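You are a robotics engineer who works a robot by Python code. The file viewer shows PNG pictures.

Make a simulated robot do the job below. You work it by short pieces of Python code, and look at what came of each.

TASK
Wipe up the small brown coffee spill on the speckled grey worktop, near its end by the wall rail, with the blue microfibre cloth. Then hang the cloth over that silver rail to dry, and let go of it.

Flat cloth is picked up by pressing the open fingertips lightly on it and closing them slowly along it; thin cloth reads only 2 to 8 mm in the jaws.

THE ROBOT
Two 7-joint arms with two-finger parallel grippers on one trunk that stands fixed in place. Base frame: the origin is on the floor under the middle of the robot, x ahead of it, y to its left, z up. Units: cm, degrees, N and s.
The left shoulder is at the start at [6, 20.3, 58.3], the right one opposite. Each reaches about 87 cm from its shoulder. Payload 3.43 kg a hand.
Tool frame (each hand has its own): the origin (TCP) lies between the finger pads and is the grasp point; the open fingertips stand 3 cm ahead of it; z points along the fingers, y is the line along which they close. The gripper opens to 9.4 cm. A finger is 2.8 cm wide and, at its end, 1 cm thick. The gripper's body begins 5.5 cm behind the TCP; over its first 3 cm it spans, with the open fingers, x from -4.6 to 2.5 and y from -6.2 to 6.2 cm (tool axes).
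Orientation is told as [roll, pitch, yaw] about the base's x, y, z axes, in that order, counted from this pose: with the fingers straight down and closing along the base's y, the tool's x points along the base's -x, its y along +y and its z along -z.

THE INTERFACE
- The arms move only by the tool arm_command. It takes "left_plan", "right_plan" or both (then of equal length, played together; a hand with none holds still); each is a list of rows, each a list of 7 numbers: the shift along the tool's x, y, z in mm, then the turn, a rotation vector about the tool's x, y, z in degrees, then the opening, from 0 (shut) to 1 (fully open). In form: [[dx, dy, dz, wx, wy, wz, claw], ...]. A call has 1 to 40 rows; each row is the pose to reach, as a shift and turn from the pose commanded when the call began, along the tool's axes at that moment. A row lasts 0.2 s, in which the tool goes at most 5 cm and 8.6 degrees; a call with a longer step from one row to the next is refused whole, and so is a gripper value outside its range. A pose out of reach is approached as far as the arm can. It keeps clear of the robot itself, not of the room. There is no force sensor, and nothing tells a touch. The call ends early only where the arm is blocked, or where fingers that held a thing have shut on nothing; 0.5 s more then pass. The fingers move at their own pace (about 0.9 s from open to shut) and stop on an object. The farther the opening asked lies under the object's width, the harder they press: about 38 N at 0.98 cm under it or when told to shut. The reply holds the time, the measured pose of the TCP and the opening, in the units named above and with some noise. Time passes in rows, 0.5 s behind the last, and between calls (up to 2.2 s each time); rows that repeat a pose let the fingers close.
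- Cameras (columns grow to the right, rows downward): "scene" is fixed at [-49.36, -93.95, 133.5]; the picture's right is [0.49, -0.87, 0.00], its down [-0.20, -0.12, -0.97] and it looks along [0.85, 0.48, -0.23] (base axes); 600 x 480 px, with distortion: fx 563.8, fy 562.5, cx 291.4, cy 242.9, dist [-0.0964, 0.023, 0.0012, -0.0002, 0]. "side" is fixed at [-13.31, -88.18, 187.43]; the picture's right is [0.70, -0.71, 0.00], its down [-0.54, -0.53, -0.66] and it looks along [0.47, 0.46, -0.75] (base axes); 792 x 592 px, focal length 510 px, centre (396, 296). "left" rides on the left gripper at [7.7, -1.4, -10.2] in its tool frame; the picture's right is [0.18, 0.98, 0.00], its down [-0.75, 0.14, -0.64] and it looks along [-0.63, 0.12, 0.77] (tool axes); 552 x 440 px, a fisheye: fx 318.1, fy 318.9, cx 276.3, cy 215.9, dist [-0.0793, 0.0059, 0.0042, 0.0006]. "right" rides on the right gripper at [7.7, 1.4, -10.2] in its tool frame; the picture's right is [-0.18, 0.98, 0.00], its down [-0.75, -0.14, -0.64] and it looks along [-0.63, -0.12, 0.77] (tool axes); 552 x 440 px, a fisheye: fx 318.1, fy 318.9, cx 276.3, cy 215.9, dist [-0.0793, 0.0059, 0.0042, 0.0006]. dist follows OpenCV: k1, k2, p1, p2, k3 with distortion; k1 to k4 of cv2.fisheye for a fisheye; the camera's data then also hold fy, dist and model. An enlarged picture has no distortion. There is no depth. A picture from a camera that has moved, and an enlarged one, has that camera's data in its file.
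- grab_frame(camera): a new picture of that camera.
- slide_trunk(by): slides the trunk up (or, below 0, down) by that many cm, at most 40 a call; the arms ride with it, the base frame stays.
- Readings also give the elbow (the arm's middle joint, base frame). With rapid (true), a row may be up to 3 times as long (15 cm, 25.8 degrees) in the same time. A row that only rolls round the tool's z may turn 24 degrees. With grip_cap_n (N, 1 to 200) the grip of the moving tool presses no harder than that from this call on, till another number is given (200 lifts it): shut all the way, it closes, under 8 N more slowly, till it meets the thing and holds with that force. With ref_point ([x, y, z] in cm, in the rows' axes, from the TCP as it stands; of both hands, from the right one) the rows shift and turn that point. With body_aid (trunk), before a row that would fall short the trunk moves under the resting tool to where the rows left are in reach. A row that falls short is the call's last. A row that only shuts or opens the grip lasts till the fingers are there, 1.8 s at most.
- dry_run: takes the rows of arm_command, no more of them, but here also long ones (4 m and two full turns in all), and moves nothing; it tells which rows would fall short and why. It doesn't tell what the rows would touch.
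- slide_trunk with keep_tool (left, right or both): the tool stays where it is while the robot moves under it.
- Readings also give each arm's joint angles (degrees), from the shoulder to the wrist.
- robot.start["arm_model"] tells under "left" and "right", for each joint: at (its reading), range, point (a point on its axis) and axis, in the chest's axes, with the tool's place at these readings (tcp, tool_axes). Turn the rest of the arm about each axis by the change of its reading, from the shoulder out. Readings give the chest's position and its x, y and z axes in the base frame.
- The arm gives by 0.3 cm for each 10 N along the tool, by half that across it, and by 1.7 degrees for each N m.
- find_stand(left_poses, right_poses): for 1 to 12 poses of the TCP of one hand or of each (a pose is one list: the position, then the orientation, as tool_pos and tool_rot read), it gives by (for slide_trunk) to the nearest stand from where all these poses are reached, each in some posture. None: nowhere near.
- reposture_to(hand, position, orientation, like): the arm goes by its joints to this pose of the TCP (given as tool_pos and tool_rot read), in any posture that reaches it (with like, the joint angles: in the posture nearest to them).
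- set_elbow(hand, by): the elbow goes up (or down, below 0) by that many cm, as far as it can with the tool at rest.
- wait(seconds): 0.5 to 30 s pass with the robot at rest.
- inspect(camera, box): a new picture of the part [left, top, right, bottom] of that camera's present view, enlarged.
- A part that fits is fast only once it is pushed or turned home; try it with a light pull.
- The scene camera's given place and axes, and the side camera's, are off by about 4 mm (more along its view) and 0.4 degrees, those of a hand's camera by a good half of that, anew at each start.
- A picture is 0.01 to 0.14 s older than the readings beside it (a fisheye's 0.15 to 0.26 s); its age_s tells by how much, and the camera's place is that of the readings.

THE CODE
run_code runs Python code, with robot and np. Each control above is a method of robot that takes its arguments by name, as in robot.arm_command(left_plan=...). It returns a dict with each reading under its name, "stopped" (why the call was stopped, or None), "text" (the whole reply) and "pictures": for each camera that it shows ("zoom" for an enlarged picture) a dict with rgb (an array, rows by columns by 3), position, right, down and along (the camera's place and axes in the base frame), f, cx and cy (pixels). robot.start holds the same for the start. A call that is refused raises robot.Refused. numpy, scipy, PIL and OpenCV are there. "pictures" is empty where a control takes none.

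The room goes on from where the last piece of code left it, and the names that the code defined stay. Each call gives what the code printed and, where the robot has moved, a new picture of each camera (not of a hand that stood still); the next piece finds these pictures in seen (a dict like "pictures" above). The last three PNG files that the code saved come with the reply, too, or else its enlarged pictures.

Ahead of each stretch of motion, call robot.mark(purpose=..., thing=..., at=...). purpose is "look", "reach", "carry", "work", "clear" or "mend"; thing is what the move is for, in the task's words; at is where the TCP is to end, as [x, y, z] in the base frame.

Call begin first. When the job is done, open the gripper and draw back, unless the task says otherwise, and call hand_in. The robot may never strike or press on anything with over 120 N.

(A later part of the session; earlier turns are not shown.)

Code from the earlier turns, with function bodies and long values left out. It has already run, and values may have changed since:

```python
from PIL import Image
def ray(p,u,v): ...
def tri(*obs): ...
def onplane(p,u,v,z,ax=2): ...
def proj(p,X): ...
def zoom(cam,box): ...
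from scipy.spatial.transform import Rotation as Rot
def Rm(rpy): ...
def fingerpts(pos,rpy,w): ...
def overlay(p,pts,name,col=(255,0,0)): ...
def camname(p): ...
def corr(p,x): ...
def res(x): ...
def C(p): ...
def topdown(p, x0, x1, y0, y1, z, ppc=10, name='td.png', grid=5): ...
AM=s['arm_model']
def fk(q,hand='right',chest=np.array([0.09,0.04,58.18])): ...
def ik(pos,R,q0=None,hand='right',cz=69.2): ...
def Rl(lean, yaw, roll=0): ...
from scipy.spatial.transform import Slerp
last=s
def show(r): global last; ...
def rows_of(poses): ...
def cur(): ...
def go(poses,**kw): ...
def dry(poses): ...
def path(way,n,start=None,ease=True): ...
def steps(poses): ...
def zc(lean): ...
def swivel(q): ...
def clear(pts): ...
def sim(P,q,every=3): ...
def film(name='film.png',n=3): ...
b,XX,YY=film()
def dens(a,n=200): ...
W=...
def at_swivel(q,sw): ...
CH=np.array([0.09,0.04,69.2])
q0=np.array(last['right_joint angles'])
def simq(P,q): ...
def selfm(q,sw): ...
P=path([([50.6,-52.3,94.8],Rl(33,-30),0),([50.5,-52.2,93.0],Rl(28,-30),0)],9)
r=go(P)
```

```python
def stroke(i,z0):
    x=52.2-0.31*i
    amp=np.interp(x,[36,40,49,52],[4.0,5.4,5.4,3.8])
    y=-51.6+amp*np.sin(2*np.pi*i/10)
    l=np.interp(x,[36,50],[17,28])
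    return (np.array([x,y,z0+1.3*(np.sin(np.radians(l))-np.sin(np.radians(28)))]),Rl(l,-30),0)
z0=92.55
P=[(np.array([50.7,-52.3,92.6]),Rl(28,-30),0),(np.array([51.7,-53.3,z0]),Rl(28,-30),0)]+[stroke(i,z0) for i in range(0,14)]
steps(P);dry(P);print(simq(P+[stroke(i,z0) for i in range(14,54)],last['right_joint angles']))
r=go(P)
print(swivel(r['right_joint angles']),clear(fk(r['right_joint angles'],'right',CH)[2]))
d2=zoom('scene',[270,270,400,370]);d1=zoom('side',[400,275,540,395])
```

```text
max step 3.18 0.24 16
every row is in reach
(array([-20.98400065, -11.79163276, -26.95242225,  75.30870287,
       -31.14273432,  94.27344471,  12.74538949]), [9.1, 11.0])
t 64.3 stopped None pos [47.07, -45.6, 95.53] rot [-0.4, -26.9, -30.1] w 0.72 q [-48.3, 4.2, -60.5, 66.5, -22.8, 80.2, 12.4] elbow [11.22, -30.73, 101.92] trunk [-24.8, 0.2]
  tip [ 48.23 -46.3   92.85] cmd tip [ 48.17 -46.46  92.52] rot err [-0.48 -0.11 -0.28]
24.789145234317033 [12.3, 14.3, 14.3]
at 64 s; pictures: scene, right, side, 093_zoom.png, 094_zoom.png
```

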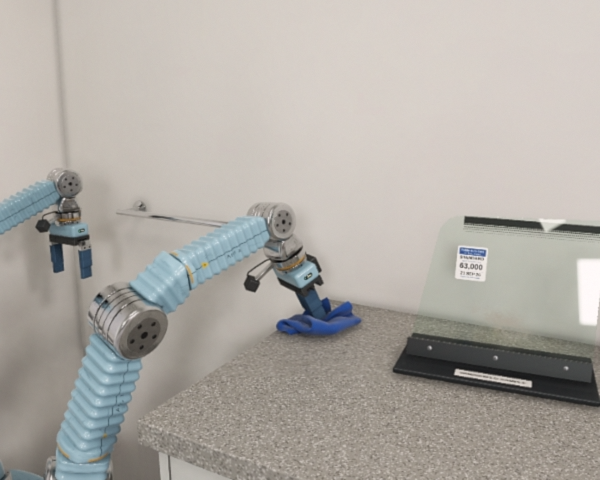

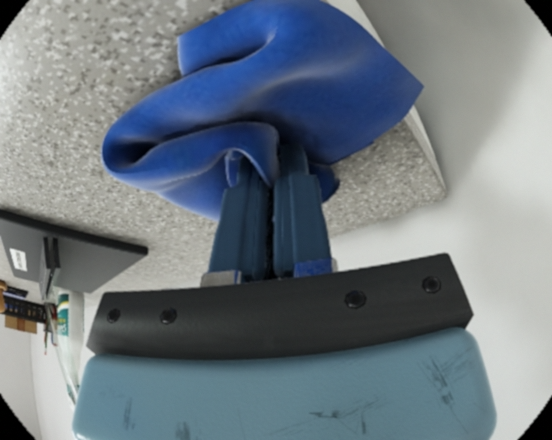

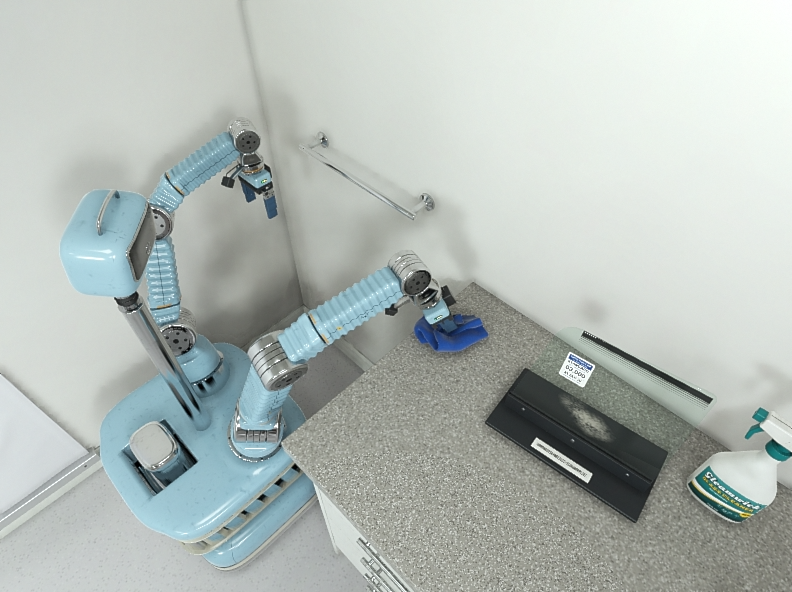

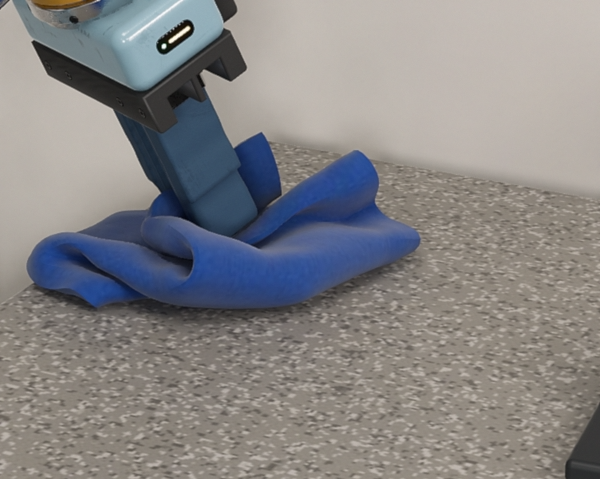

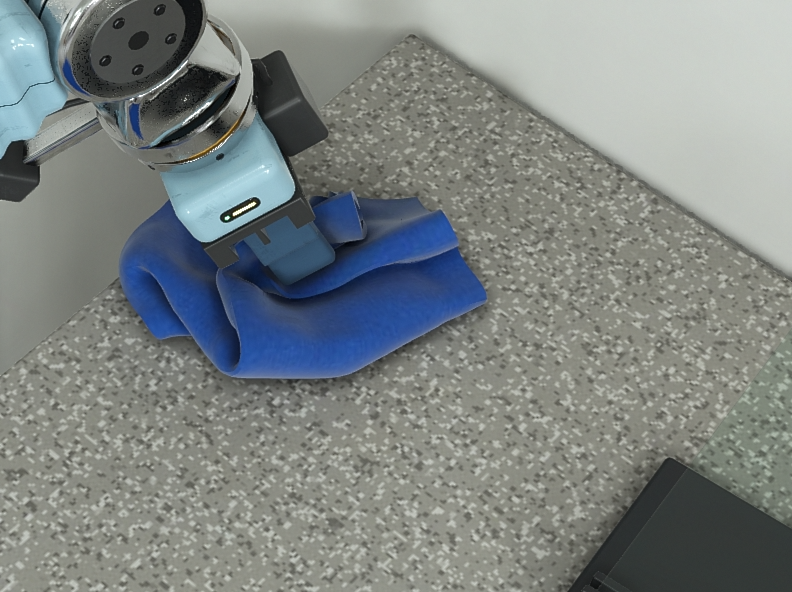

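```python
b0=b.copy()
b,XX,YY=film()
```

```text
at 64 s; pictures: film.png
```

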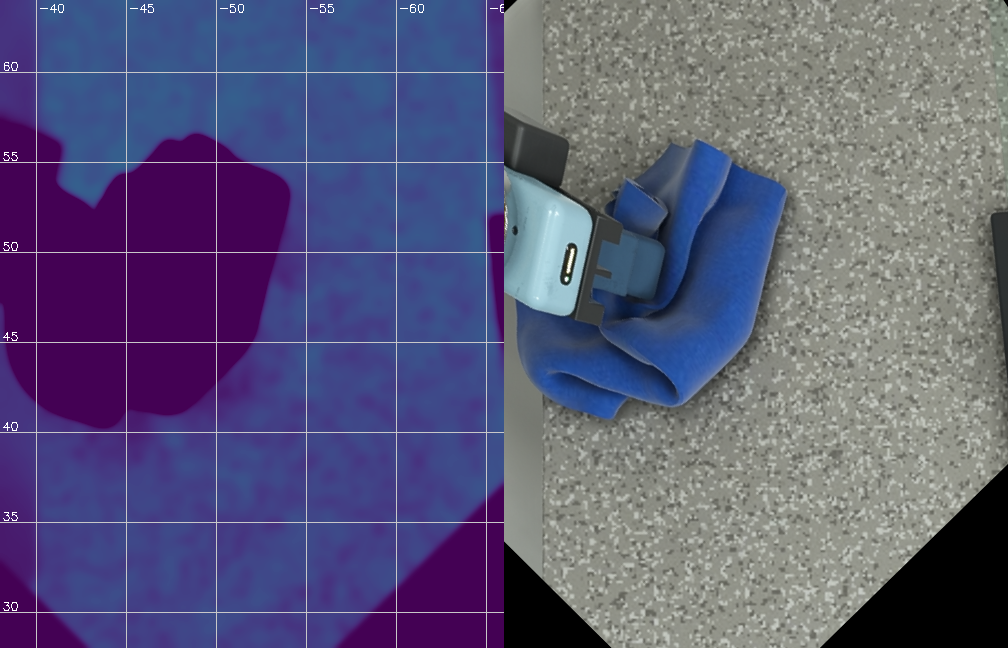

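```python
def stroke2(i):
    x=np.interp(i,[13,32],[48.17,38.0])
    amp=np.interp(x,[37,41,49],[3.6,5.2,5.4])
    y=-51.6+amp*np.sin(2*np.pi*i/10)
    l=np.interp(x,[36,50],[17,28])
    return (np.array([x,y,z0+1.3*(np.sin(np.radians(l))-np.sin(np.radians(28)))]),Rl(l,-30),0)
P=[stroke2(i) for i in range(14,33)]
steps(P);dry(P);print(simq(P,last['right_joint angles']))
robot.mark(purpose='work',thing='coffee spill',at=[float(v) for v in P[-1][0]-3*P[-1][1][:,2]])
r=go(P)
print(swivel(r['right_joint angles']),clear(fk(r['right_joint angles'],'right',CH)[2]))
b,XX,YY=film()
```

```text
max step 3.21 0.42 19
every row is in reach
(array([-32.32454542, -10.29650172, -36.01134127,  73.70189753,
       -32.98470604,  92.97965479,  14.59860653]), [8.5, 10.6])
t 68.5 stopped None pos [37.28, -47.25, 95.52] rot [-0.4, -18.9, -30.0] w 0.72 q [-49.7, -13.5, -45.3, 73.4, -39.9, 96.5, 19.2] elbow [4.51, -37.55, 99.11] trunk [-24.8, 0.2]
  tip [ 38.11 -47.75  92.68] cmd tip [ 38.   -47.8   92.35] rot err [-0.49 -0.1  -0.13]
54.85448742002768 [6.6, 8.7, 8.7]
at 69 s; pictures: scene, right, side, film.png
```

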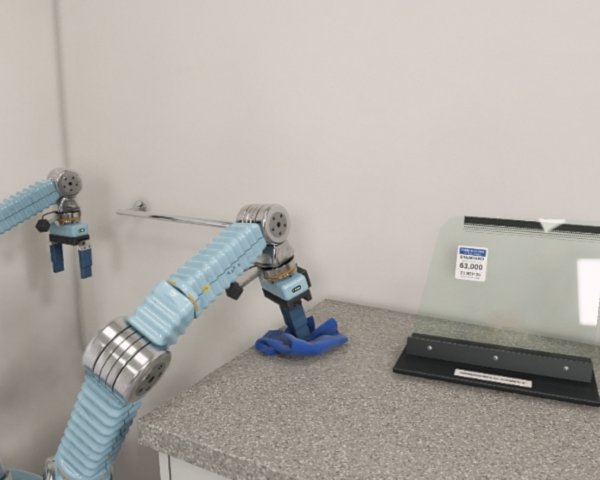

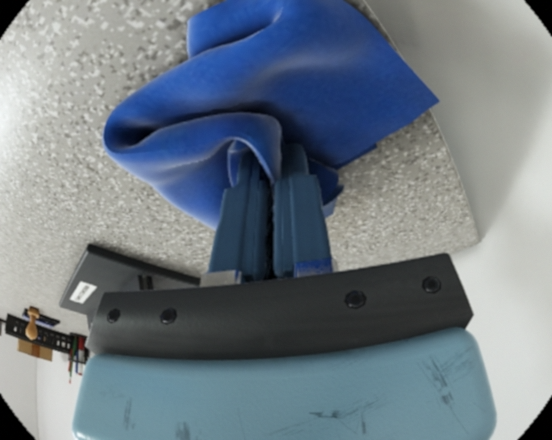

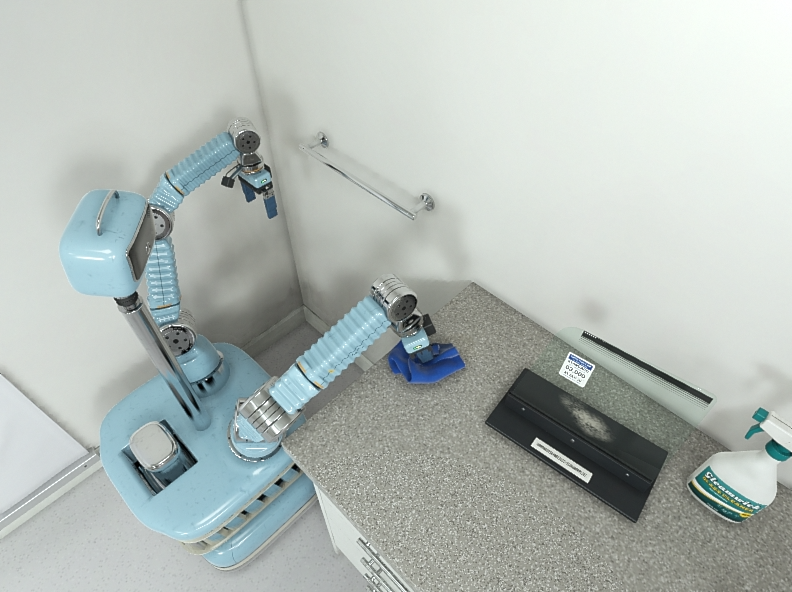

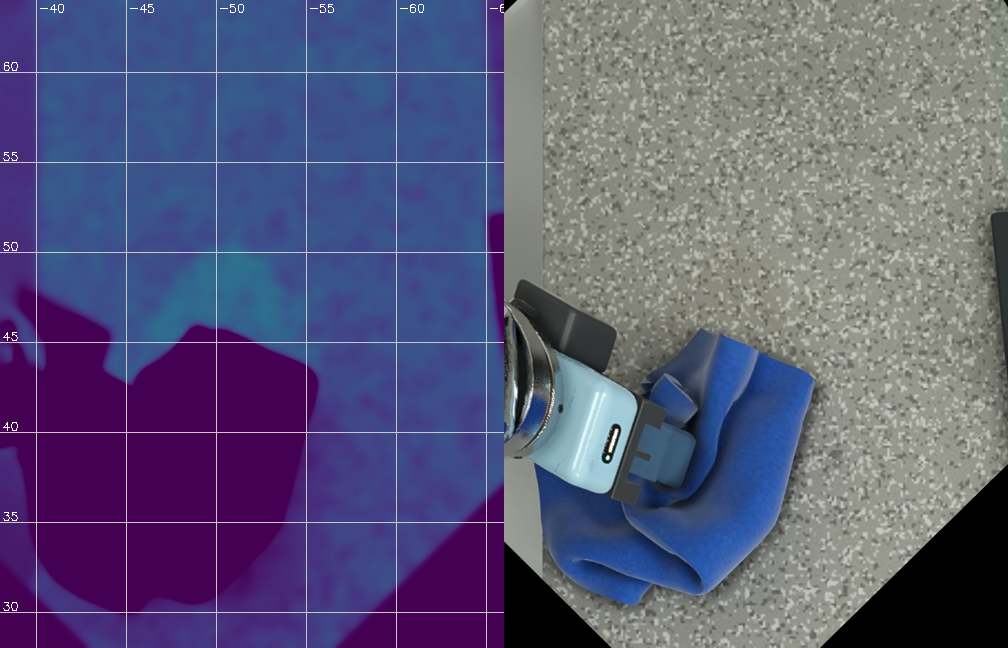

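```python
b,XX,YY=film()
def fine(P,start,k=5):
    out=[];a=start
    for b_ in P:
        sl=Slerp([0,1],Rot.from_matrix([a[1],b_[1]]))
        for u in np.arange(1,k+1)/k: out.append((np.array(a[0])*(1-u)+np.array(b_[0])*u,sl(u).as_matrix(),0))
        a=b_
    return out
def jac(q):
    p,R,_=fk(q,'right',CH);J=np.zeros((6,7))
    for i in range(7):
        d=np.zeros(7);d[i]=0.01;p2,R2,_=fk(q+d,'right',CH)
        J[:,i]=np.r_[p2-p,np.degrees(Rot.from_matrix(R2@R.T).as_rotvec())]/0.01
    return p,R,J
QH=np.array(AM['right']['at'])
def simn(P,q,start,gain=0.0,verbose=0):
    q=np.array(q,float);mn=[99,99]
    for n,(tip,R,g) in enumerate(fine(P,start,3)):
        for it in range(2):
            p,Rq,J=jac(q);e=np.r_[tip-3*R[:,2]-p,np.degrees(Rot.from_matrix(R@Rq.T).as_rotvec())]
            Jp=np.linalg.pinv(J);q=q+Jp@e+(gain*(np.eye(7)-Jp@J)@(QH-q) if it==0 else 0)
        pts=fk(q,'right',CH)[2];c=clear(pts);mn=[min(mn[0],c[0]),min(mn[1],c[1])]
        if verbose and n%(3*verbose)==3*verbose-1: print(tip.round(1),q.round(),'elbow',pts[3].round(1),'wrist',pts[5].round(1),c)
    return q.round(1),mn
for gain in(0,0.02,0.06,0.2):
    print(gain,simn([stroke2(i) for i in range(14,33)],[-48.3,4.2,-60.5,66.5,-22.8,80.2,12.4],stroke2(13),gain),
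      simn(path([([52.4,-45.6,114.8],Rl(84,-11),0),([52.2,-51.5,110.5],Rl(76,-11),0),([51.8,-57,102],Rl(60,-11),0)],14,start=([52.4,-45.1,119.3],Rl(87,-11),0)),[-37.7,-9.7,-29.8,64.2,-33.9,36.2,3.4],([52.4,-45.1,119.3],Rl(87,-11),0),gain))
```

```text
0 (array([-49.3, -13.4, -46.1,  73.7, -38.9,  95.9,  18.6]), [6.6, 8.7]) (array([-75.6,  -7.4, -93.5,  59.1,  -7.2,  54.5, -23. ]), [7.0, 9.0])
0.02 (array([-36.8, -10.9, -38.9,  73.7, -34.3,  93.6,  15.5]), [8.1, 10.1]) (array([-75.6,  -7.4, -93.7,  59.1,  -7. ,  54.5, -23.1]), [7.0, 9.0])
0.06 (array([-32.8, -10.4, -36.4,  73.7, -33.1,  93. ,  14.7]), [8.5, 10.5]) (array([-75.4, -10.3, -88. ,  59.1, -14.6,  55.1, -19.3]), [5.8, 8.0])
0.2 (array([-33.7, -10.5, -36.9,  73.7, -33.4,  93.2,  14.9]), [8.4, 10.4]) (array([-78. , -16. , -79.9,  59.1, -28.7,  57.4, -12.4]), [3.5, 6.2])
at 69 s; pictures: film.png
```

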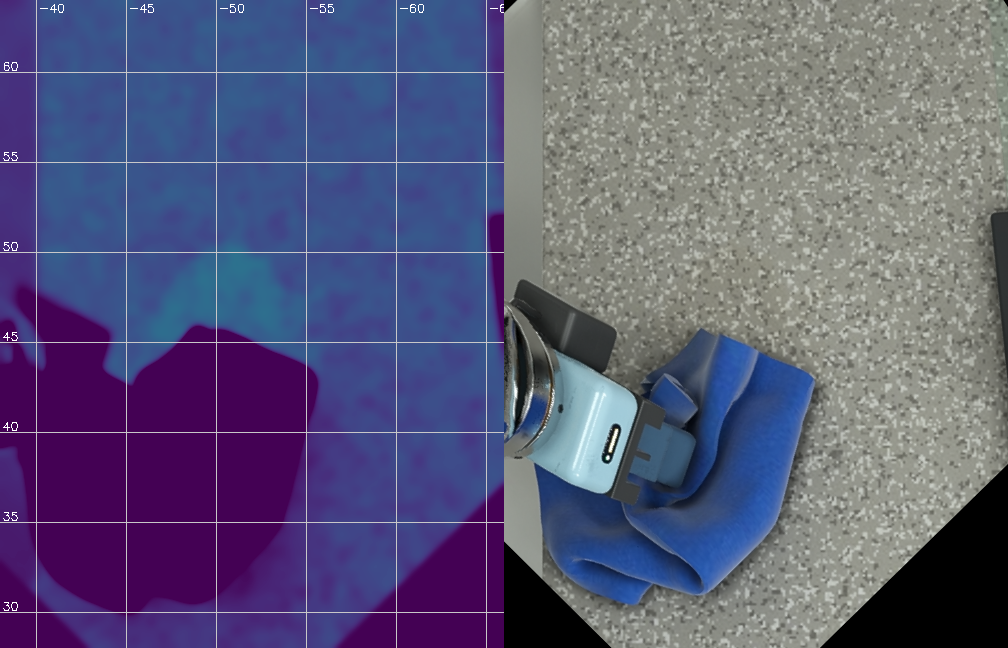

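```python
m1=(XX>46.8)&(XX<49)&(YY<-48.5)&(YY>-52.5); m0=(XX>51.5)&(XX<54)&(YY<-47)&(YY>-54)
print('first',b0[m1].mean()-b0[m0].mean(),'now',b[m1].mean()-b[m0].mean())
r=robot.wait(seconds=5);show(r)
b,XX,YY=film();print('after',b[m1].mean()-b[m0].mean())
```

```text
first 0.06644289633387002 now 0.02065777529112657
t 73.5 stopped None pos [37.28, -47.25, 95.52] rot [-0.3, -18.8, -30.0] w 0.72 q [-49.7, -13.4, -45.5, 73.2, -39.7, 96.6, 19.0] elbow [4.46, -37.61, 99.35] trunk [-24.8, 0.2]
  tip [ 38.11 -47.75  92.68] cmd tip [ 38.   -47.8   92.35] rot err [-0.36 -0.06 -0.1 ]
after 0.02013870284671579
at 74 s; pictures: scene, side, film.png
```

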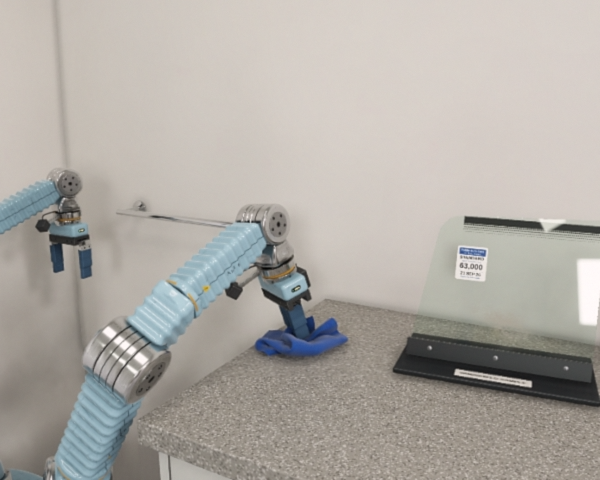

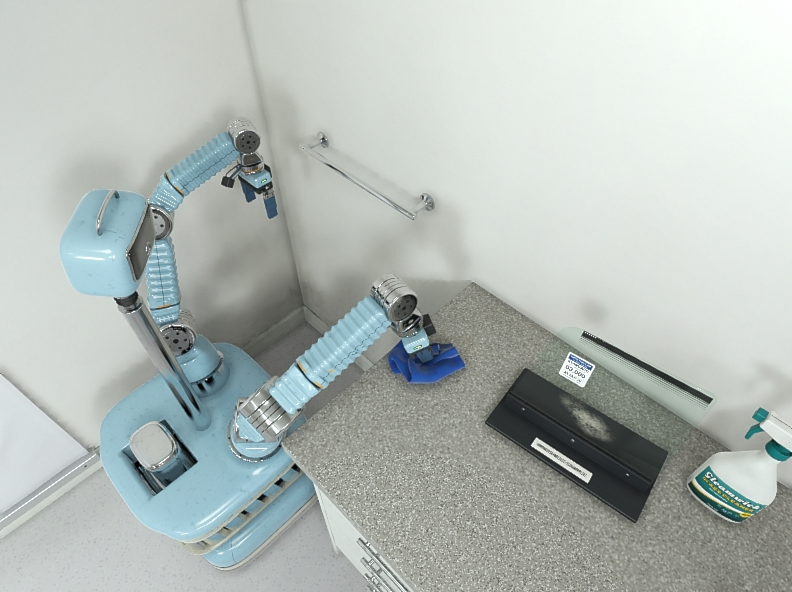

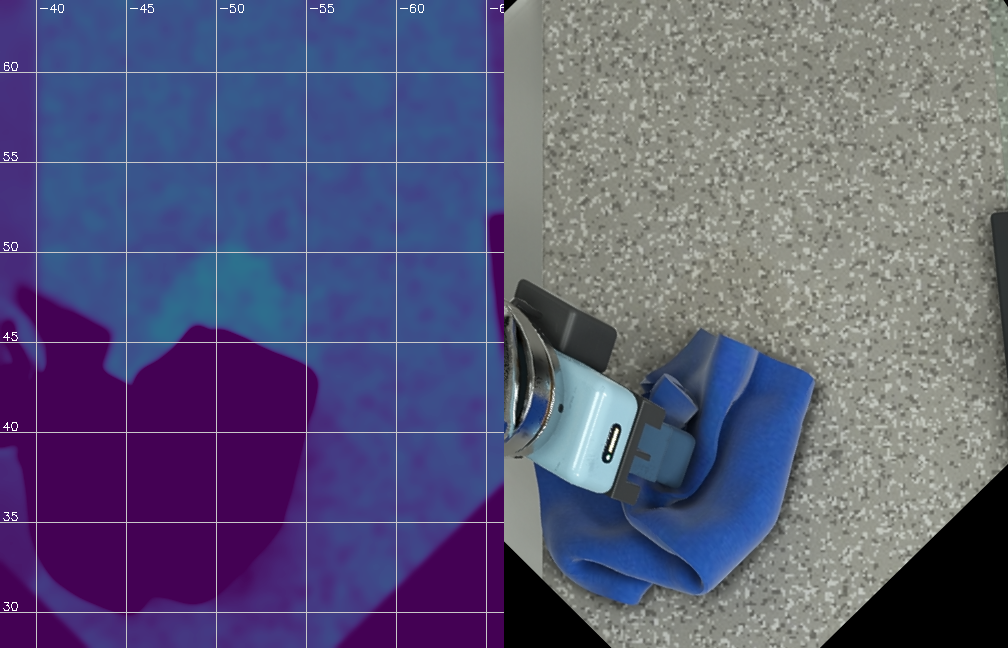

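```python
def pad(x,y,z0=92.45,yaw=-30):
    l=np.interp(x,[36,50],[17,28])
    return (np.array([x,y,z0+1.3*(np.sin(np.radians(l))-np.sin(np.radians(28)))]),Rl(l,yaw),0)
P=[pad(39,-47.8,92.5),pad(41,-47.6),pad(43,-47.4)]
for i in range(3,36):
    x=np.interp(i,[3,35],[44.2,52.4]);amp=np.interp(x,[44,49,52],[4.6,4.4,3.2])
    P.append(pad(x,-51.2+amp*np.sin(2*np.pi*i/10)))
steps(P);dry(P);print(simn(P,last['right_joint angles'],cur(),verbose=4))
```

```text
max step 2.7 1.57 36
every row is in reach
[ 44.2 -46.8  92.4] [-51.  -4. -56.  71. -31.  86.  16.] elbow [  8.2 -34.  100.9] wrist [ 36.1 -42.2 113.9] [9.7, 11.7, 11.7]
[ 45.2 -55.5  92.4] [-24.  12. -66.  54.   1.  84. -11.] elbow [ 15.4 -31.1 100.7] wrist [ 36.9 -50.7 113.8] [11.9, 13.4, 13.2]
[ 46.2 -48.5  92.4] [-50.   3. -66.  66. -21.  81.   8.] elbow [ 10.7 -31.6 101.6] wrist [ 37.6 -43.6 113.7] [11.7, 13.7, 13.7]
[ 47.3 -51.2  92.4] [-38.   9. -68.  61.  -9.  80.  -1.] elbow [ 13.5 -30.2 101.5] wrist [ 38.4 -46.1 113.6] [12.8, 14.6, 14.5]
[ 48.3 -53.8  92.4] [-26.  14. -66.  55.   1.  81.  -8.] elbow [ 16.4 -30.1 100.7] wrist [ 39.2 -48.5 113.4] [12.6, 14.0, 13.7]
[ 49.3 -47.1  92.4] [-48.   9. -69.  65. -14.  77.   7.] elbow [ 12.8 -29.4 101.9] wrist [ 39.9 -41.7 113.3] [13.5, 15.4, 15.4]
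[ 50.4 -54.9  92.4] [-18.  19. -63.  49.   7.  81. -11.] elbow [ 19.  -30.5  99.6] wrist [ 40.8 -49.3 113.2] [12.1, 13.1, 12.7]
[ 51.4 -49.2  92.4] [-35.  16. -67.  58.  -3.  78.  -1.] elbow [ 16.6 -28.3 101.1] wrist [ 41.8 -43.6 113.2] [14.1, 15.7, 15.4]
[ 52.4 -51.2  92.4] [-25.  20. -64.  51.   4.  80.  -5.] elbow [ 19.2 -28.9 100. ] wrist [ 42.8 -45.7 113.2] [13.5, 14.6, 14.1]
(array([-24.6,  19.6, -64.1,  51.1,   4.3,  80. ,  -5.4]), [6.7, 8.8])
at 74 s; pictures: scene, side
```

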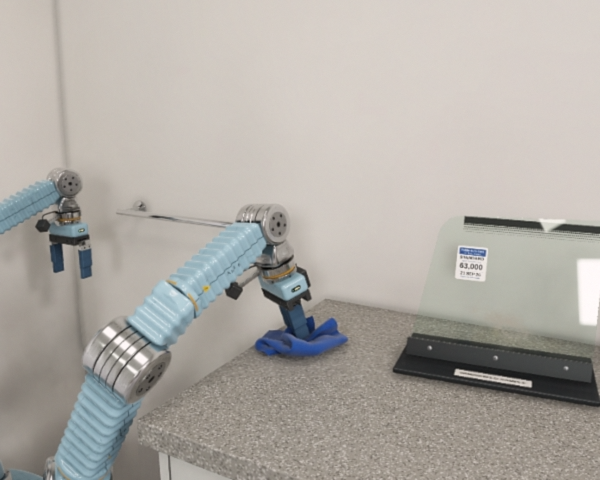

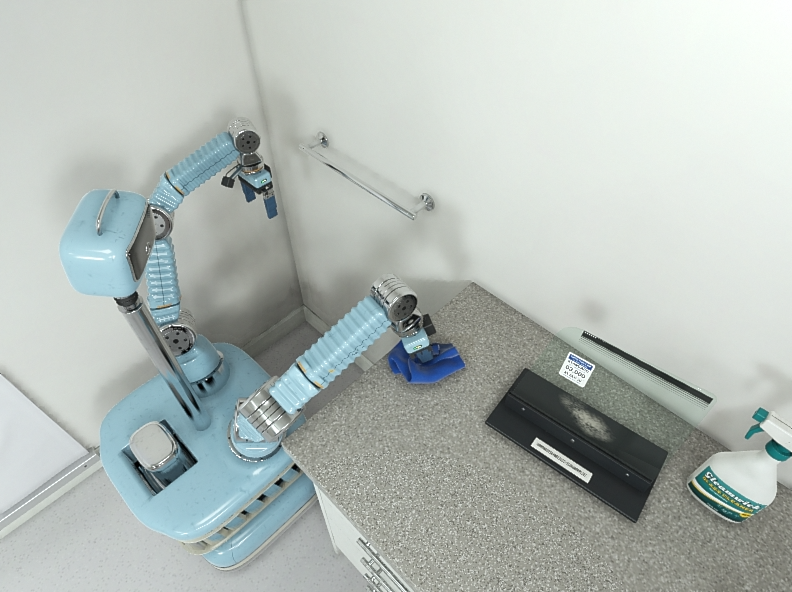

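```python
P=[pad(39,-47.8,92.5),pad(41,-47.6),pad(43,-47.4)]
for i in range(3,30):
    x=np.interp(i,[3,29],[44.2,52.0]);amp=np.interp(x,[44,49,52],[4.6,4.4,3.4])
    P.append(pad(x,-51.2+amp*np.sin(2*np.pi*i/10)))
P+=[pad(52.2,-51),pad(52.6,-49),pad(53.8,-48),pad(55,-47.8),pad(55.5,-47.8)]
steps(P);dry(P);print(simn(P,last['right_joint angles'],cur()))
robot.mark(purpose='work',thing='coffee spill',at=[float(v) for v in P[-1][0]-3*P[-1][1][:,2]])
r=go(P)
b,XX,YY=film()
```

```text
max step 2.7 1.57 35
every row is in reach
(array([-24.8,  23.8, -62.7,  47.7,   5.5,  81.2,  -1.5]), [6.7, 8.8])
t 80.9 stopped None pos [54.01, -46.95, 95.45] rot [-0.1, -28.0, -30.0] w 0.72 q [-26.0, 23.6, -63.9, 47.7, 5.4, 81.8, -1.5] elbow [21.19, -27.59, 99.54] trunk [-24.8, 0.2]
  tip [ 55.23 -47.66  92.8 ] cmd tip [ 55.5  -47.8   92.45] rot err [-0.08  0.04 -0.05]
at 81 s; pictures: scene, right, side, film.png
```

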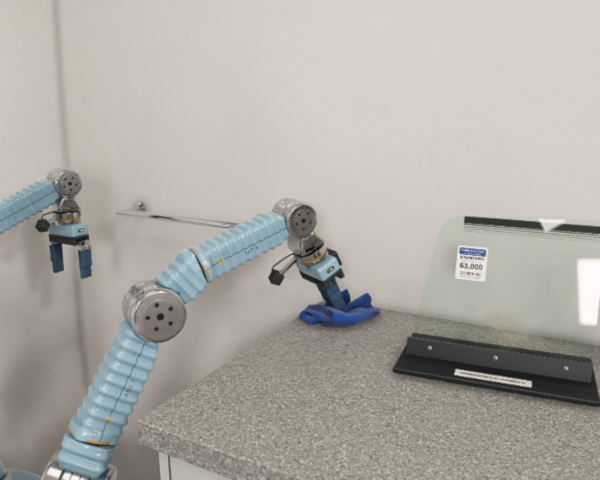

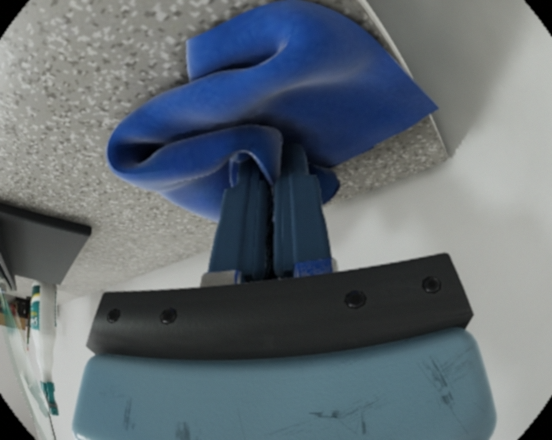

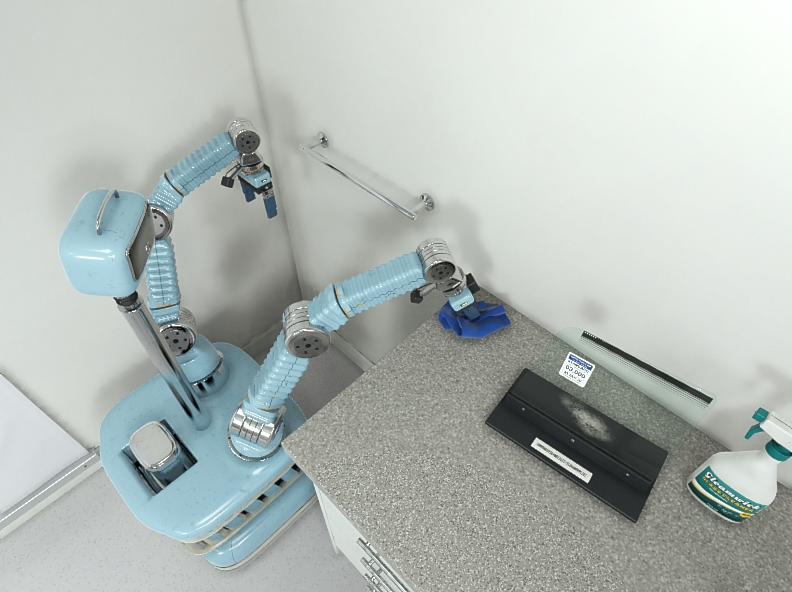

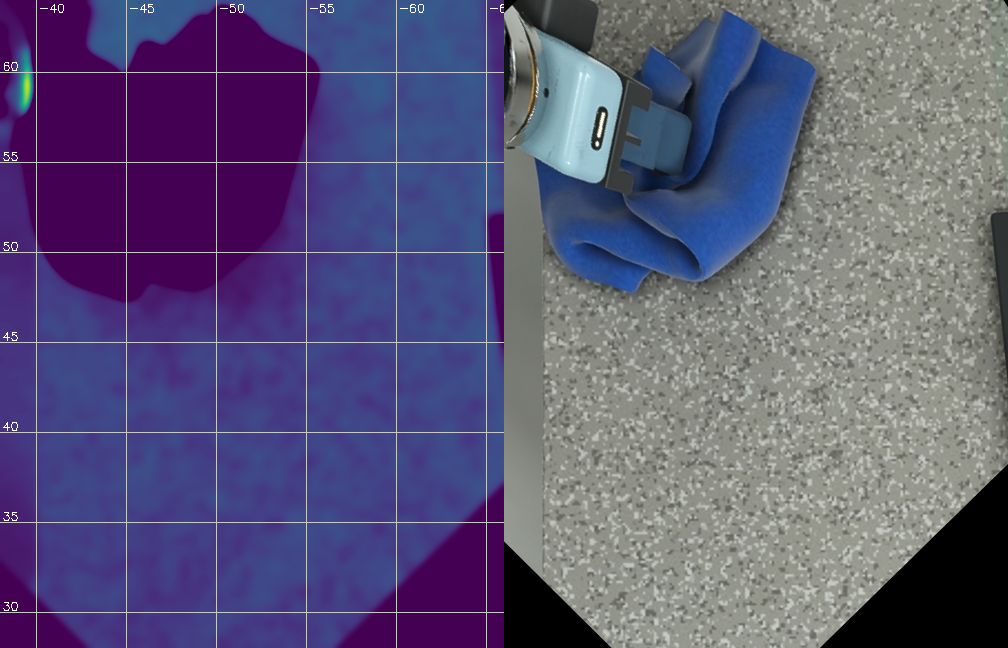

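```python
S=fk(QH,'right',CH)[2][1]
def reach(q4):
    q=QH.copy();q[3]=q4;pts=fk(q,'right',CH)[2];return np.linalg.norm(pts[5]-pts[1])
print([(a,round(reach(a),1)) for a in(13,20,25,30,35,40)])
for yaw in(0,30,45,55,65):
    row=[]
    for lean in(95,105,115,125,135):
        z=Rl(lean,yaw)[:,2];w=-23.5*z
        dx=62.0+w[0]-S[0];row.append((round(S[2]+np.sqrt(65.6**2-dx**2)-w[2],1),round(S[1]-w[1])))
    print(yaw,row)
way=[([54,-47.5,103],Rl(52,-27),0),([50.5,-44,116],Rl(80,-15),0),([48.5,-30,126],Rl(100,10),0),([51,-9,131.5],Rl(115,42),0)]
P=path(way,30)
steps(P);dry(P);print(simn(P,last['right_joint angles'],cur(),verbose=3))
```

```text
[(13, np.float64(66.4)), (20, np.float64(66.3)), (25, np.float64(66.0)), (30, np.float64(65.6)), (35, np.float64(65.1)), (40, np.float64(64.5))]
0 [(np.float64(128.3), -20), (np.float64(131.9), -20), (np.float64(134.9), -20), (np.float64(137.1), -20), (np.float64(138.4), -20)]
30 [(np.float64(126.4), -9), (np.float64(130.0), -9), (np.float64(133.0), -10), (np.float64(135.3), -11), (np.float64(136.6), -12)]
45 [(np.float64(123.8), -4), (np.float64(127.4), -4), (np.float64(130.5), -5), (np.float64(132.8), -7), (np.float64(134.3), -8)]
55 [(np.float64(121.2), -1), (np.float64(124.9), -2), (np.float64(128.1), -3), (np.float64(130.5), -4), (np.float64(132.2), -7)]
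65 [(np.float64(118.0), 1), (np.float64(121.7), 0), (np.float64(125.0), -1), (np.float64(127.6), -3), (np.float64(129.5), -5)]
max step 2.5 4.51 30
every row is in reach
[ 55.1 -47.8  96.4] [-36.  18. -67.  53.  -1.  73.   0.] elbow [ 17.7 -27.1 101. ] wrist [ 42.7 -41.  115.2] [15.0, 16.5, 16.4]
[ 54.1 -47.5 102.3] [-59.   8. -75.  60. -19.  62.   8.] elbow [ 11.9 -28.9 102.2] wrist [ 38.  -39.3 117.3] [13.9, 16.0, 16.0]
[ 52.7 -46.7 108.3] [-75. -10. -60.  65. -54.  62.  21.] elbow [  8.  -36.4  99.7] wrist [ 33.3 -38.9 119. ] [7.6, 9.6, 9.6]
[ 51.  -44.9 114.1] [-72. -17. -43.  69. -66.  58.  23.] elbow [  6.  -39.2  98.2] wrist [ 29.2 -38.3 120. ] [4.9, 7.2, 7.2]
[ 49.8 -41.5 119.1] [-74. -21. -38.  69. -68.  52.  21.] elbow [  5.6 -40.7  97.1] wrist [ 26.6 -38.1 121. ] [3.3, 6.1, 6.1]
[ 48.8 -35.1 123.6] [-80. -21. -35.  70. -66.  46.  19.] elbow [  6.3 -40.9  96.9] wrist [ 25.4 -36.  122. ] [3.1, 5.9, 5.9]
[ 48.5 -28.2 126.7] [-87. -21. -37.  71. -62.  37.  18.] elbow [  7.6 -40.7  97.1] wrist [ 26.1 -33.4 122.1] [3.3, 6.1, 6.1]
[ 48.9 -21.4 129.1] [-99. -19. -47.  69. -53.  30.  13.] elbow [ 10.  -39.2  97.8] wrist [ 28.3 -30.4 122.4] [4.7, 6.9, 6.9]
[ 50.  -14.1 130.9] [-123.  -18.  -66.   66.  -44.   22.    6.] elbow [ 13.9 -37.3  98.3] wrist [ 31.9 -26.5 122.2] [6.3, 7.9, 7.9]
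[ 51.   -9.  131.5] [-142.  -22.  -78.   64.  -44.   19.    1.] elbow [ 18.  -35.7  97.7] wrist [ 35.2 -23.2 121.6] [7.3, 8.2, 8.2]
(array([-142.4,  -22.5,  -78. ,   63.7,  -43.6,   18.7,    1.3]), [3.0, 5.9])
at 81 s; pictures: scene, side
```

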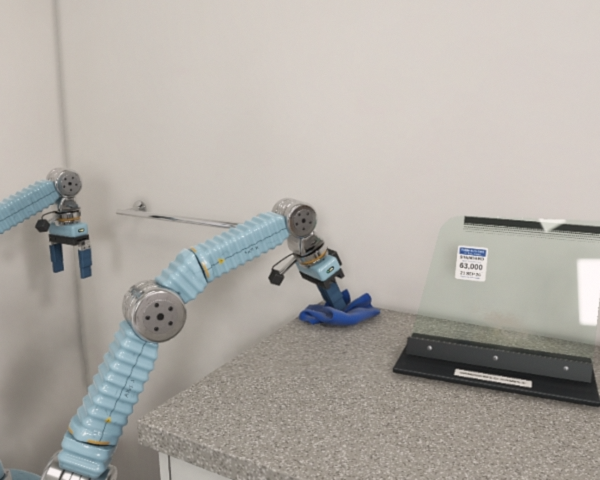

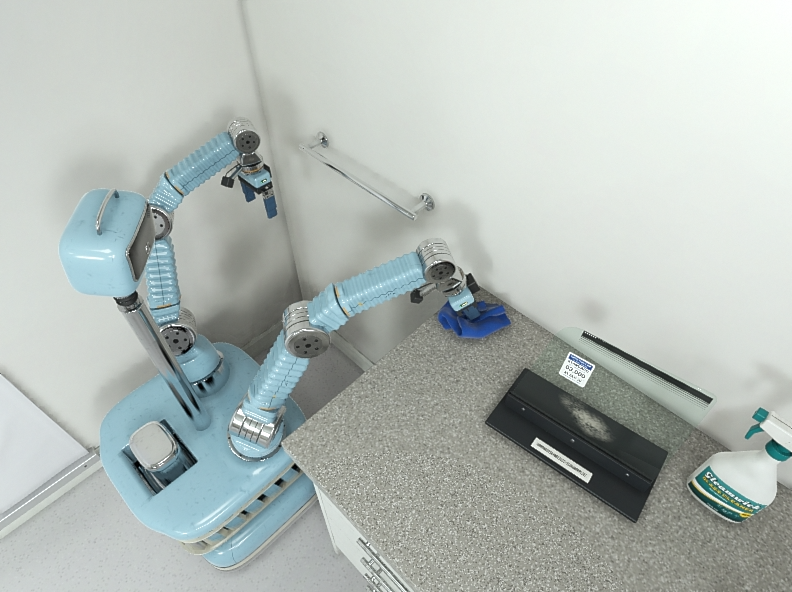

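```python
for way in [[([54,-46.5,104],Rl(48,-26),0),([52,-42,117],Rl(73,-14),0),([50.5,-28,127],Rl(92,10),0),([51,-9,131],Rl(105,40),0)],
            [([54,-46,104],Rl(46,-26),0),([52,-40,117],Rl(70,-14),0),([50.5,-26,127],Rl(90,12),0),([51,-7,131],Rl(104,40),0)]]:
    P=path(way,30)
    steps(P);dry(P);print(simn(P,last['right_joint angles'],cur(),verbose=3))
```

```text
max step 2.27 4.13 30
every row is in reach
[ 54.9 -47.5  97.1] [-33.  20. -66.  49.   1.  77.  -1.] elbow [ 18.6 -27.2 100.7] wrist [ 42.8 -41.  116.2] [14.9, 16.3, 16.2]
[ 54.  -46.6 103.7] [-48.  13. -70.  51.  -9.  70.   2.] elbow [ 14.5 -27.5 101.9] wrist [ 38.5 -38.9 119.6] [14.8, 16.8, 16.8]
[ 53.1 -45.1 109.9] [-64.   5. -71.  52. -21.  64.   4.] elbow [ 11.  -29.7 102.1] wrist [ 34.3 -38.1 122.1] [13.3, 15.4, 15.4]
[ 52.2 -42.8 115.6] [-77.  -5. -61.  54. -44.  61.  11.] elbow [  8.8 -33.7 100.9] wrist [ 31.  -36.9 123.7] [10.0, 11.9, 11.9]
[ 51.4 -39.1 120.4] [-81.  -8. -54.  53. -47.  58.   9.] elbow [  8.5 -34.9 100.4] wrist [ 28.6 -36.2 125.1] [8.9, 10.8, 10.8]
[ 50.7 -33.2 124.6] [-85.  -8. -51.  53. -44.  53.   6.] elbow [  8.6 -34.8 100.5] wrist [ 27.3 -34.1 126.3] [9.0, 11.0, 11.0]
[ 50.5 -26.9 127.4] [-90.  -9. -52.  55. -39.  46.   3.] elbow [  8.9 -34.6 100.5] wrist [ 27.5 -31.7 126.2] [9.1, 11.1, 11.1]
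[ 50.5 -20.5 129.3] [-101.   -5.  -65.   54.  -20.   39.   -7.] elbow [  9.5 -32.8 101.3] wrist [ 29.  -29.4 126.3] [10.7, 12.7, 12.7]
[ 50.7 -13.8 130.7] [-93.   6. -75.  54.  29.  36. -35.] elbow [  9.3 -27.6 102.8] wrist [ 31.4 -26.2 125.8] [14.9, 17.3, 17.3]
[ 51.  -9. 131.] [-80.   9. -65.  54.  48.  36. -47.] elbow [ 10.5 -25.7 103.1] wrist [ 33.6 -23.6 124.9] [16.3, 18.9, 18.9]
(array([-80. ,   9.3, -64.7,  53.8,  48. ,  36.2, -46.8]), [8.9, 10.8])
max step 2.28 4.15 30
every row is in reach
[ 54.9 -47.4  97.1] [-32.  20. -65.  47.   2.  78.  -1.] elbow [ 19.1 -27.2 100.5] wrist [ 43.1 -41.  116.3] [14.8, 16.2, 16.1]
[ 54.  -46.1 103.7] [-44.  15. -68.  47.  -5.  73.   0.] elbow [ 15.7 -27.1 101.7] wrist [ 39.  -38.7 120.1] [15.1, 16.9, 16.9]
[ 53.1 -43.9 110.1] [-59.   9. -70.  48. -15.  68.   2.] elbow [ 12.2 -28.4 102.3] wrist [ 34.7 -37.1 123.1] [14.3, 16.4, 16.4]
[ 52.2 -40.7 116. ] [-79.  -0. -67.  51. -37.  64.   8.] elbow [  9.5 -31.4 101.8] wrist [ 31.2 -35.1 124.9] [11.9, 13.9, 13.9]
[ 51.4 -36.5 120.7] [-85.  -4. -60.  50. -41.  61.   7.] elbow [  9.1 -32.9 101.3] wrist [ 28.7 -34.2 126.3] [10.6, 12.6, 12.6]
[ 50.7 -31.  124.7] [-89.  -5. -57.  50. -38.  56.   4.] elbow [  9.  -33.  101.2] wrist [ 27.4 -32.6 127.2] [10.5, 12.5, 12.5]
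[ 50.5 -25.  127.3] [-93.  -5. -57.  52. -32.  48.   0.] elbow [  9.1 -33.1 101.2] wrist [ 27.7 -30.5 127. ] [10.5, 12.5, 12.5]
[ 50.5 -18.7 129.3] [-97.  -0. -68.  52.  -7.  41. -12.] elbow [  9.2 -30.5 102.1] wrist [ 29.1 -28.  126.9] [12.7, 14.8, 14.8]
[ 50.7 -11.8 130.6] [-84.   7. -64.  52.  25.  37. -30.] elbow [  9.8 -27.  102.9] wrist [ 31.4 -24.5 126.2] [15.4, 17.9, 17.9]
[ 51.  -7. 131.] [-75.  10. -56.  53.  41.  35. -42.] elbow [ 10.9 -25.2 103.1] wrist [ 33.5 -21.6 125.3] [16.7, 19.3, 19.3]
(array([-75.3,  10. , -56.3,  52.5,  41.3,  34.9, -41.8]), [10.4, 12.4])
at 81 s; pictures: scene, side
```

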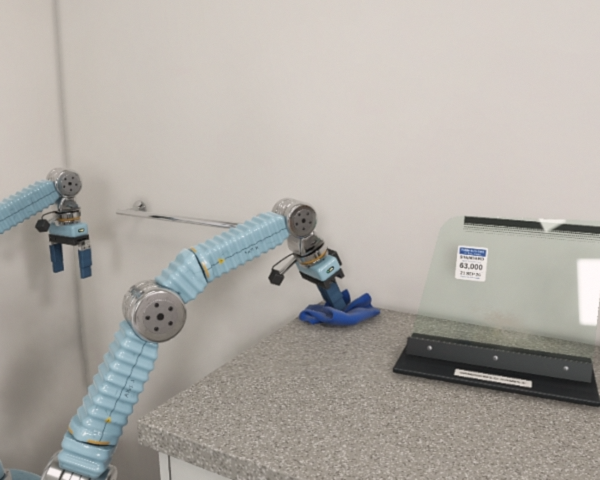

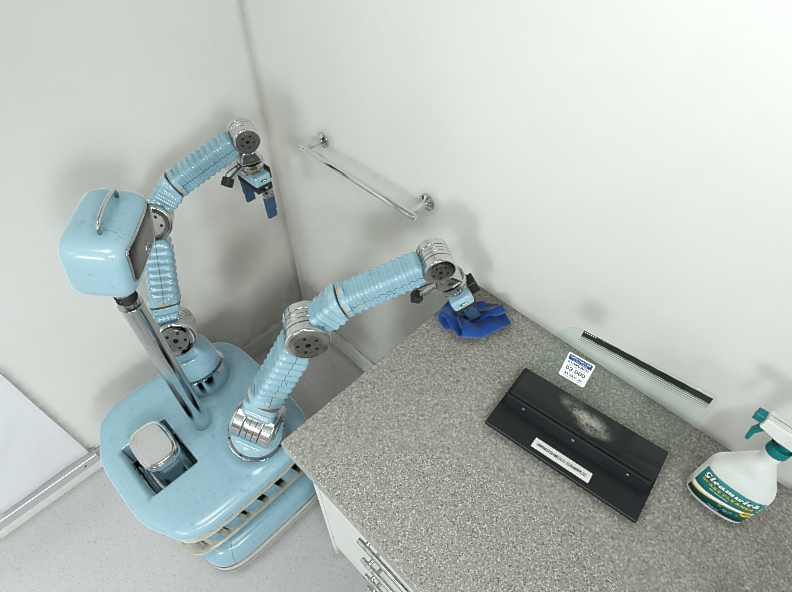

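```python
way=[([54,-46,104],Rl(46,-26),0),([52,-40,117],Rl(70,-14),0),([50.5,-26,127.5],Rl(90,12),0),([51.2,-13,132.3],Rl(106,33),0),([53,-7,134],Rl(117,42),0)]
P=path(way,33)
steps(P);t=robot.dry_run(right_plan=rows_of(P))['text'];print(t);q,mn=simn(P,last['right_joint angles'],cur(),verbose=3);print(q,mn)
if 'every row' in t and mn[0]>9.5:
    robot.mark(purpose='carry',thing='blue microfibre cloth',at=[float(v) for v in P[-1][0]-3*P[-1][1][:,2]])
    r=go(P)
    b,XX,YY=film();print('mark',b[m1].mean()-b[m0].mean())
```

```text
max step 2.13 3.92 33
every row is in reach
[ 55.  -47.4  96.8] [-31.  20. -65.  47.   3.  78.  -1.] elbow [ 19.2 -27.2 100.4] wrist [ 43.2 -41.1 116.1] [14.8, 16.1, 16.0]
[ 54.1 -46.2 103.1] [-42.  16. -68.  47.  -5.  74.   0.] elbow [ 16.  -27.1 101.6] wrist [ 39.4 -38.9 119.8] [15.1, 16.9, 16.9]
[ 53.2 -44.3 109.1] [-57.   9. -70.  48. -14.  69.   2.] elbow [ 12.6 -28.2 102.2] wrist [ 35.3 -37.4 122.7] [14.4, 16.5, 16.5]
[ 52.3 -41.5 114.9] [-75.   2. -69.  50. -31.  64.   7.] elbow [  9.9 -30.6 102. ] wrist [ 31.8 -35.5 124.6] [12.6, 14.6, 14.6]
[ 51.6 -37.8 119.5] [-84.  -4. -61.  50. -42.  62.   8.] elbow [  9.1 -32.7 101.3] wrist [ 29.3 -34.4 126. ] [10.8, 12.8, 12.8]
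[ 50.9 -32.8 123.6] [-87.  -5. -58.  49. -39.  58.   5.] elbow [  9.  -32.9 101.3] wrist [ 27.7 -33.1 127.1] [10.7, 12.6, 12.6]
[ 50.5 -27.2 126.9] [-91.  -4. -58.  50. -32.  51.   0.] elbow [  9.1 -32.5 101.4] wrist [ 27.4 -31.3 127.5] [11.0, 13.0, 13.0]
[ 50.6 -21.5 129.4] [-95.  -2. -64.  51. -16.  42.  -8.] elbow [  9.2 -31.2 101.9] wrist [ 28.5 -29.2 127.2] [12.1, 14.1, 14.1]
[ 51.  -15.5 131.5] [-87.   4. -66.  52.  17.  34. -27.] elbow [  9.5 -28.3 102.7] wrist [ 30.8 -26.5 126.3] [14.4, 16.7, 16.7]
[ 51.8 -10.2 133.1] [-71.   9. -53.  53.  49.  29. -50.] elbow [ 11.2 -26.1 102.9] wrist [ 34.3 -23.4 124.7] [16.0, 18.5, 18.5]
[ 53.  -7. 134.] [-60.  13. -44.  52.  73.  28. -68.] elbow [ 13.3 -24.4 102.8] wrist [ 37.4 -21.  123.3] [17.2, 19.8, 19.8]
[-59.9  12.9 -43.8  52.1  72.6  28.4 -68.5] [10.6, 12.6]
t 88.0 stopped None pos [51.32, -8.6, 132.53] rot [179.8, -63.3, -138.0] w 0.72 q [-59.9, 12.8, -42.9, 52.1, 71.1, 27.6, -67.6] elbow [13.19, -24.52, 103.13] trunk [-24.8, 0.2]
  tip [ 53.32  -6.81 133.88] cmd tip [ 53.  -7. 134.] rot err [-0.13  0.28 -0.18]
mark -0.006361201018692246
at 89 s; pictures: scene, right, side, film.png
```

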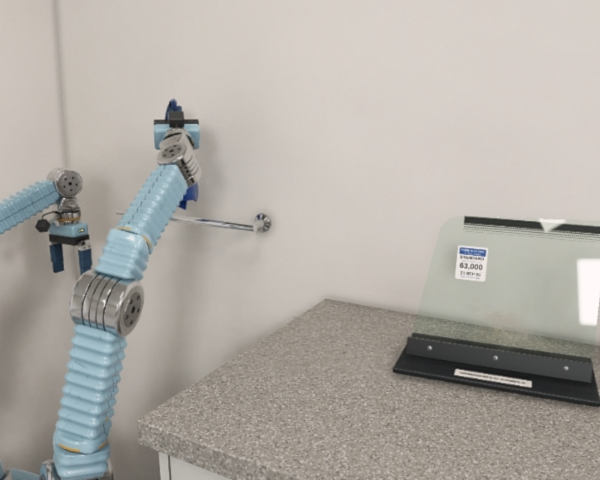

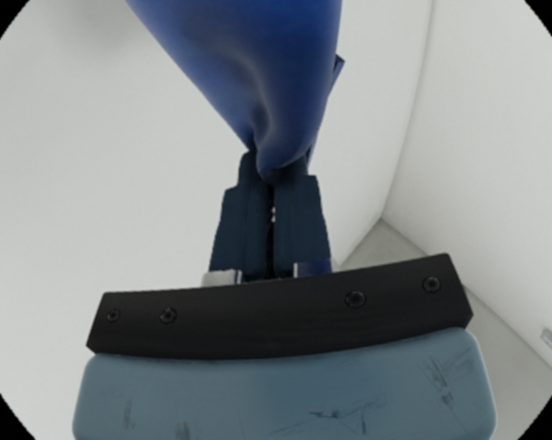

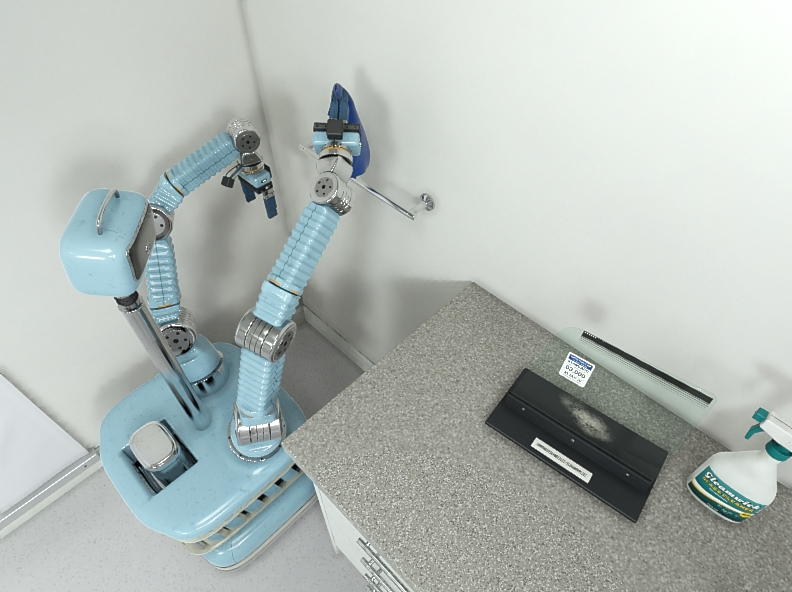

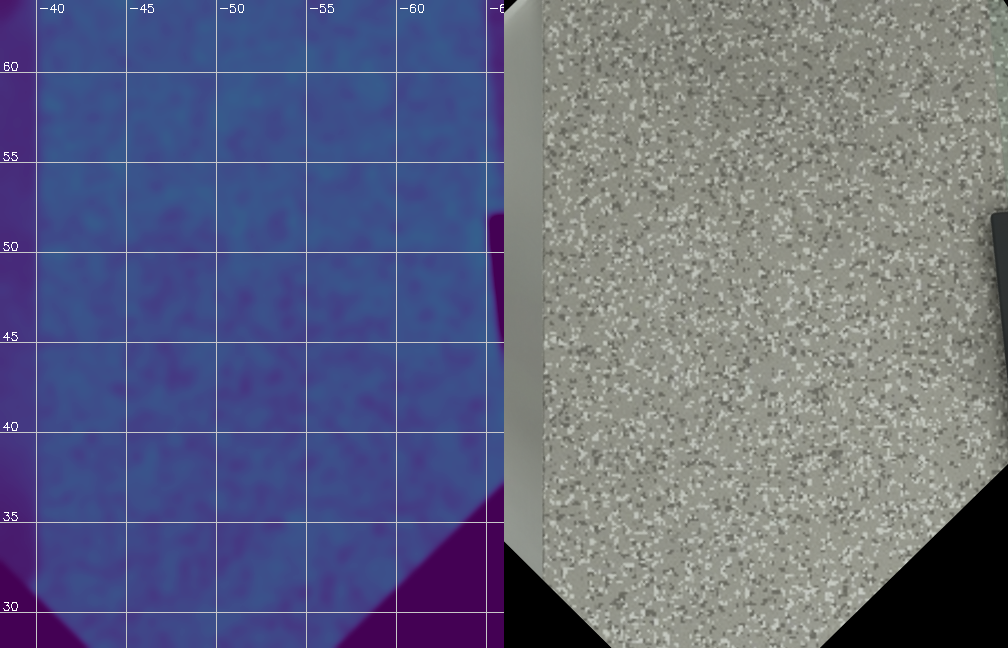

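```python
e1=zoom('side',[270,70,430,220]);e2=zoom('scene',[110,90,260,240])
hl=robot.grab_frame(camera='left')['pictures']['left']
Image.fromarray(e1['rgb']).save('a1.png');Image.fromarray(e2['rgb']).save('a2.png');Image.fromarray(hl['rgb']).save('a3.png')
```

```text
at 90 s; pictures: a1.png, a2.png, a3.png
```

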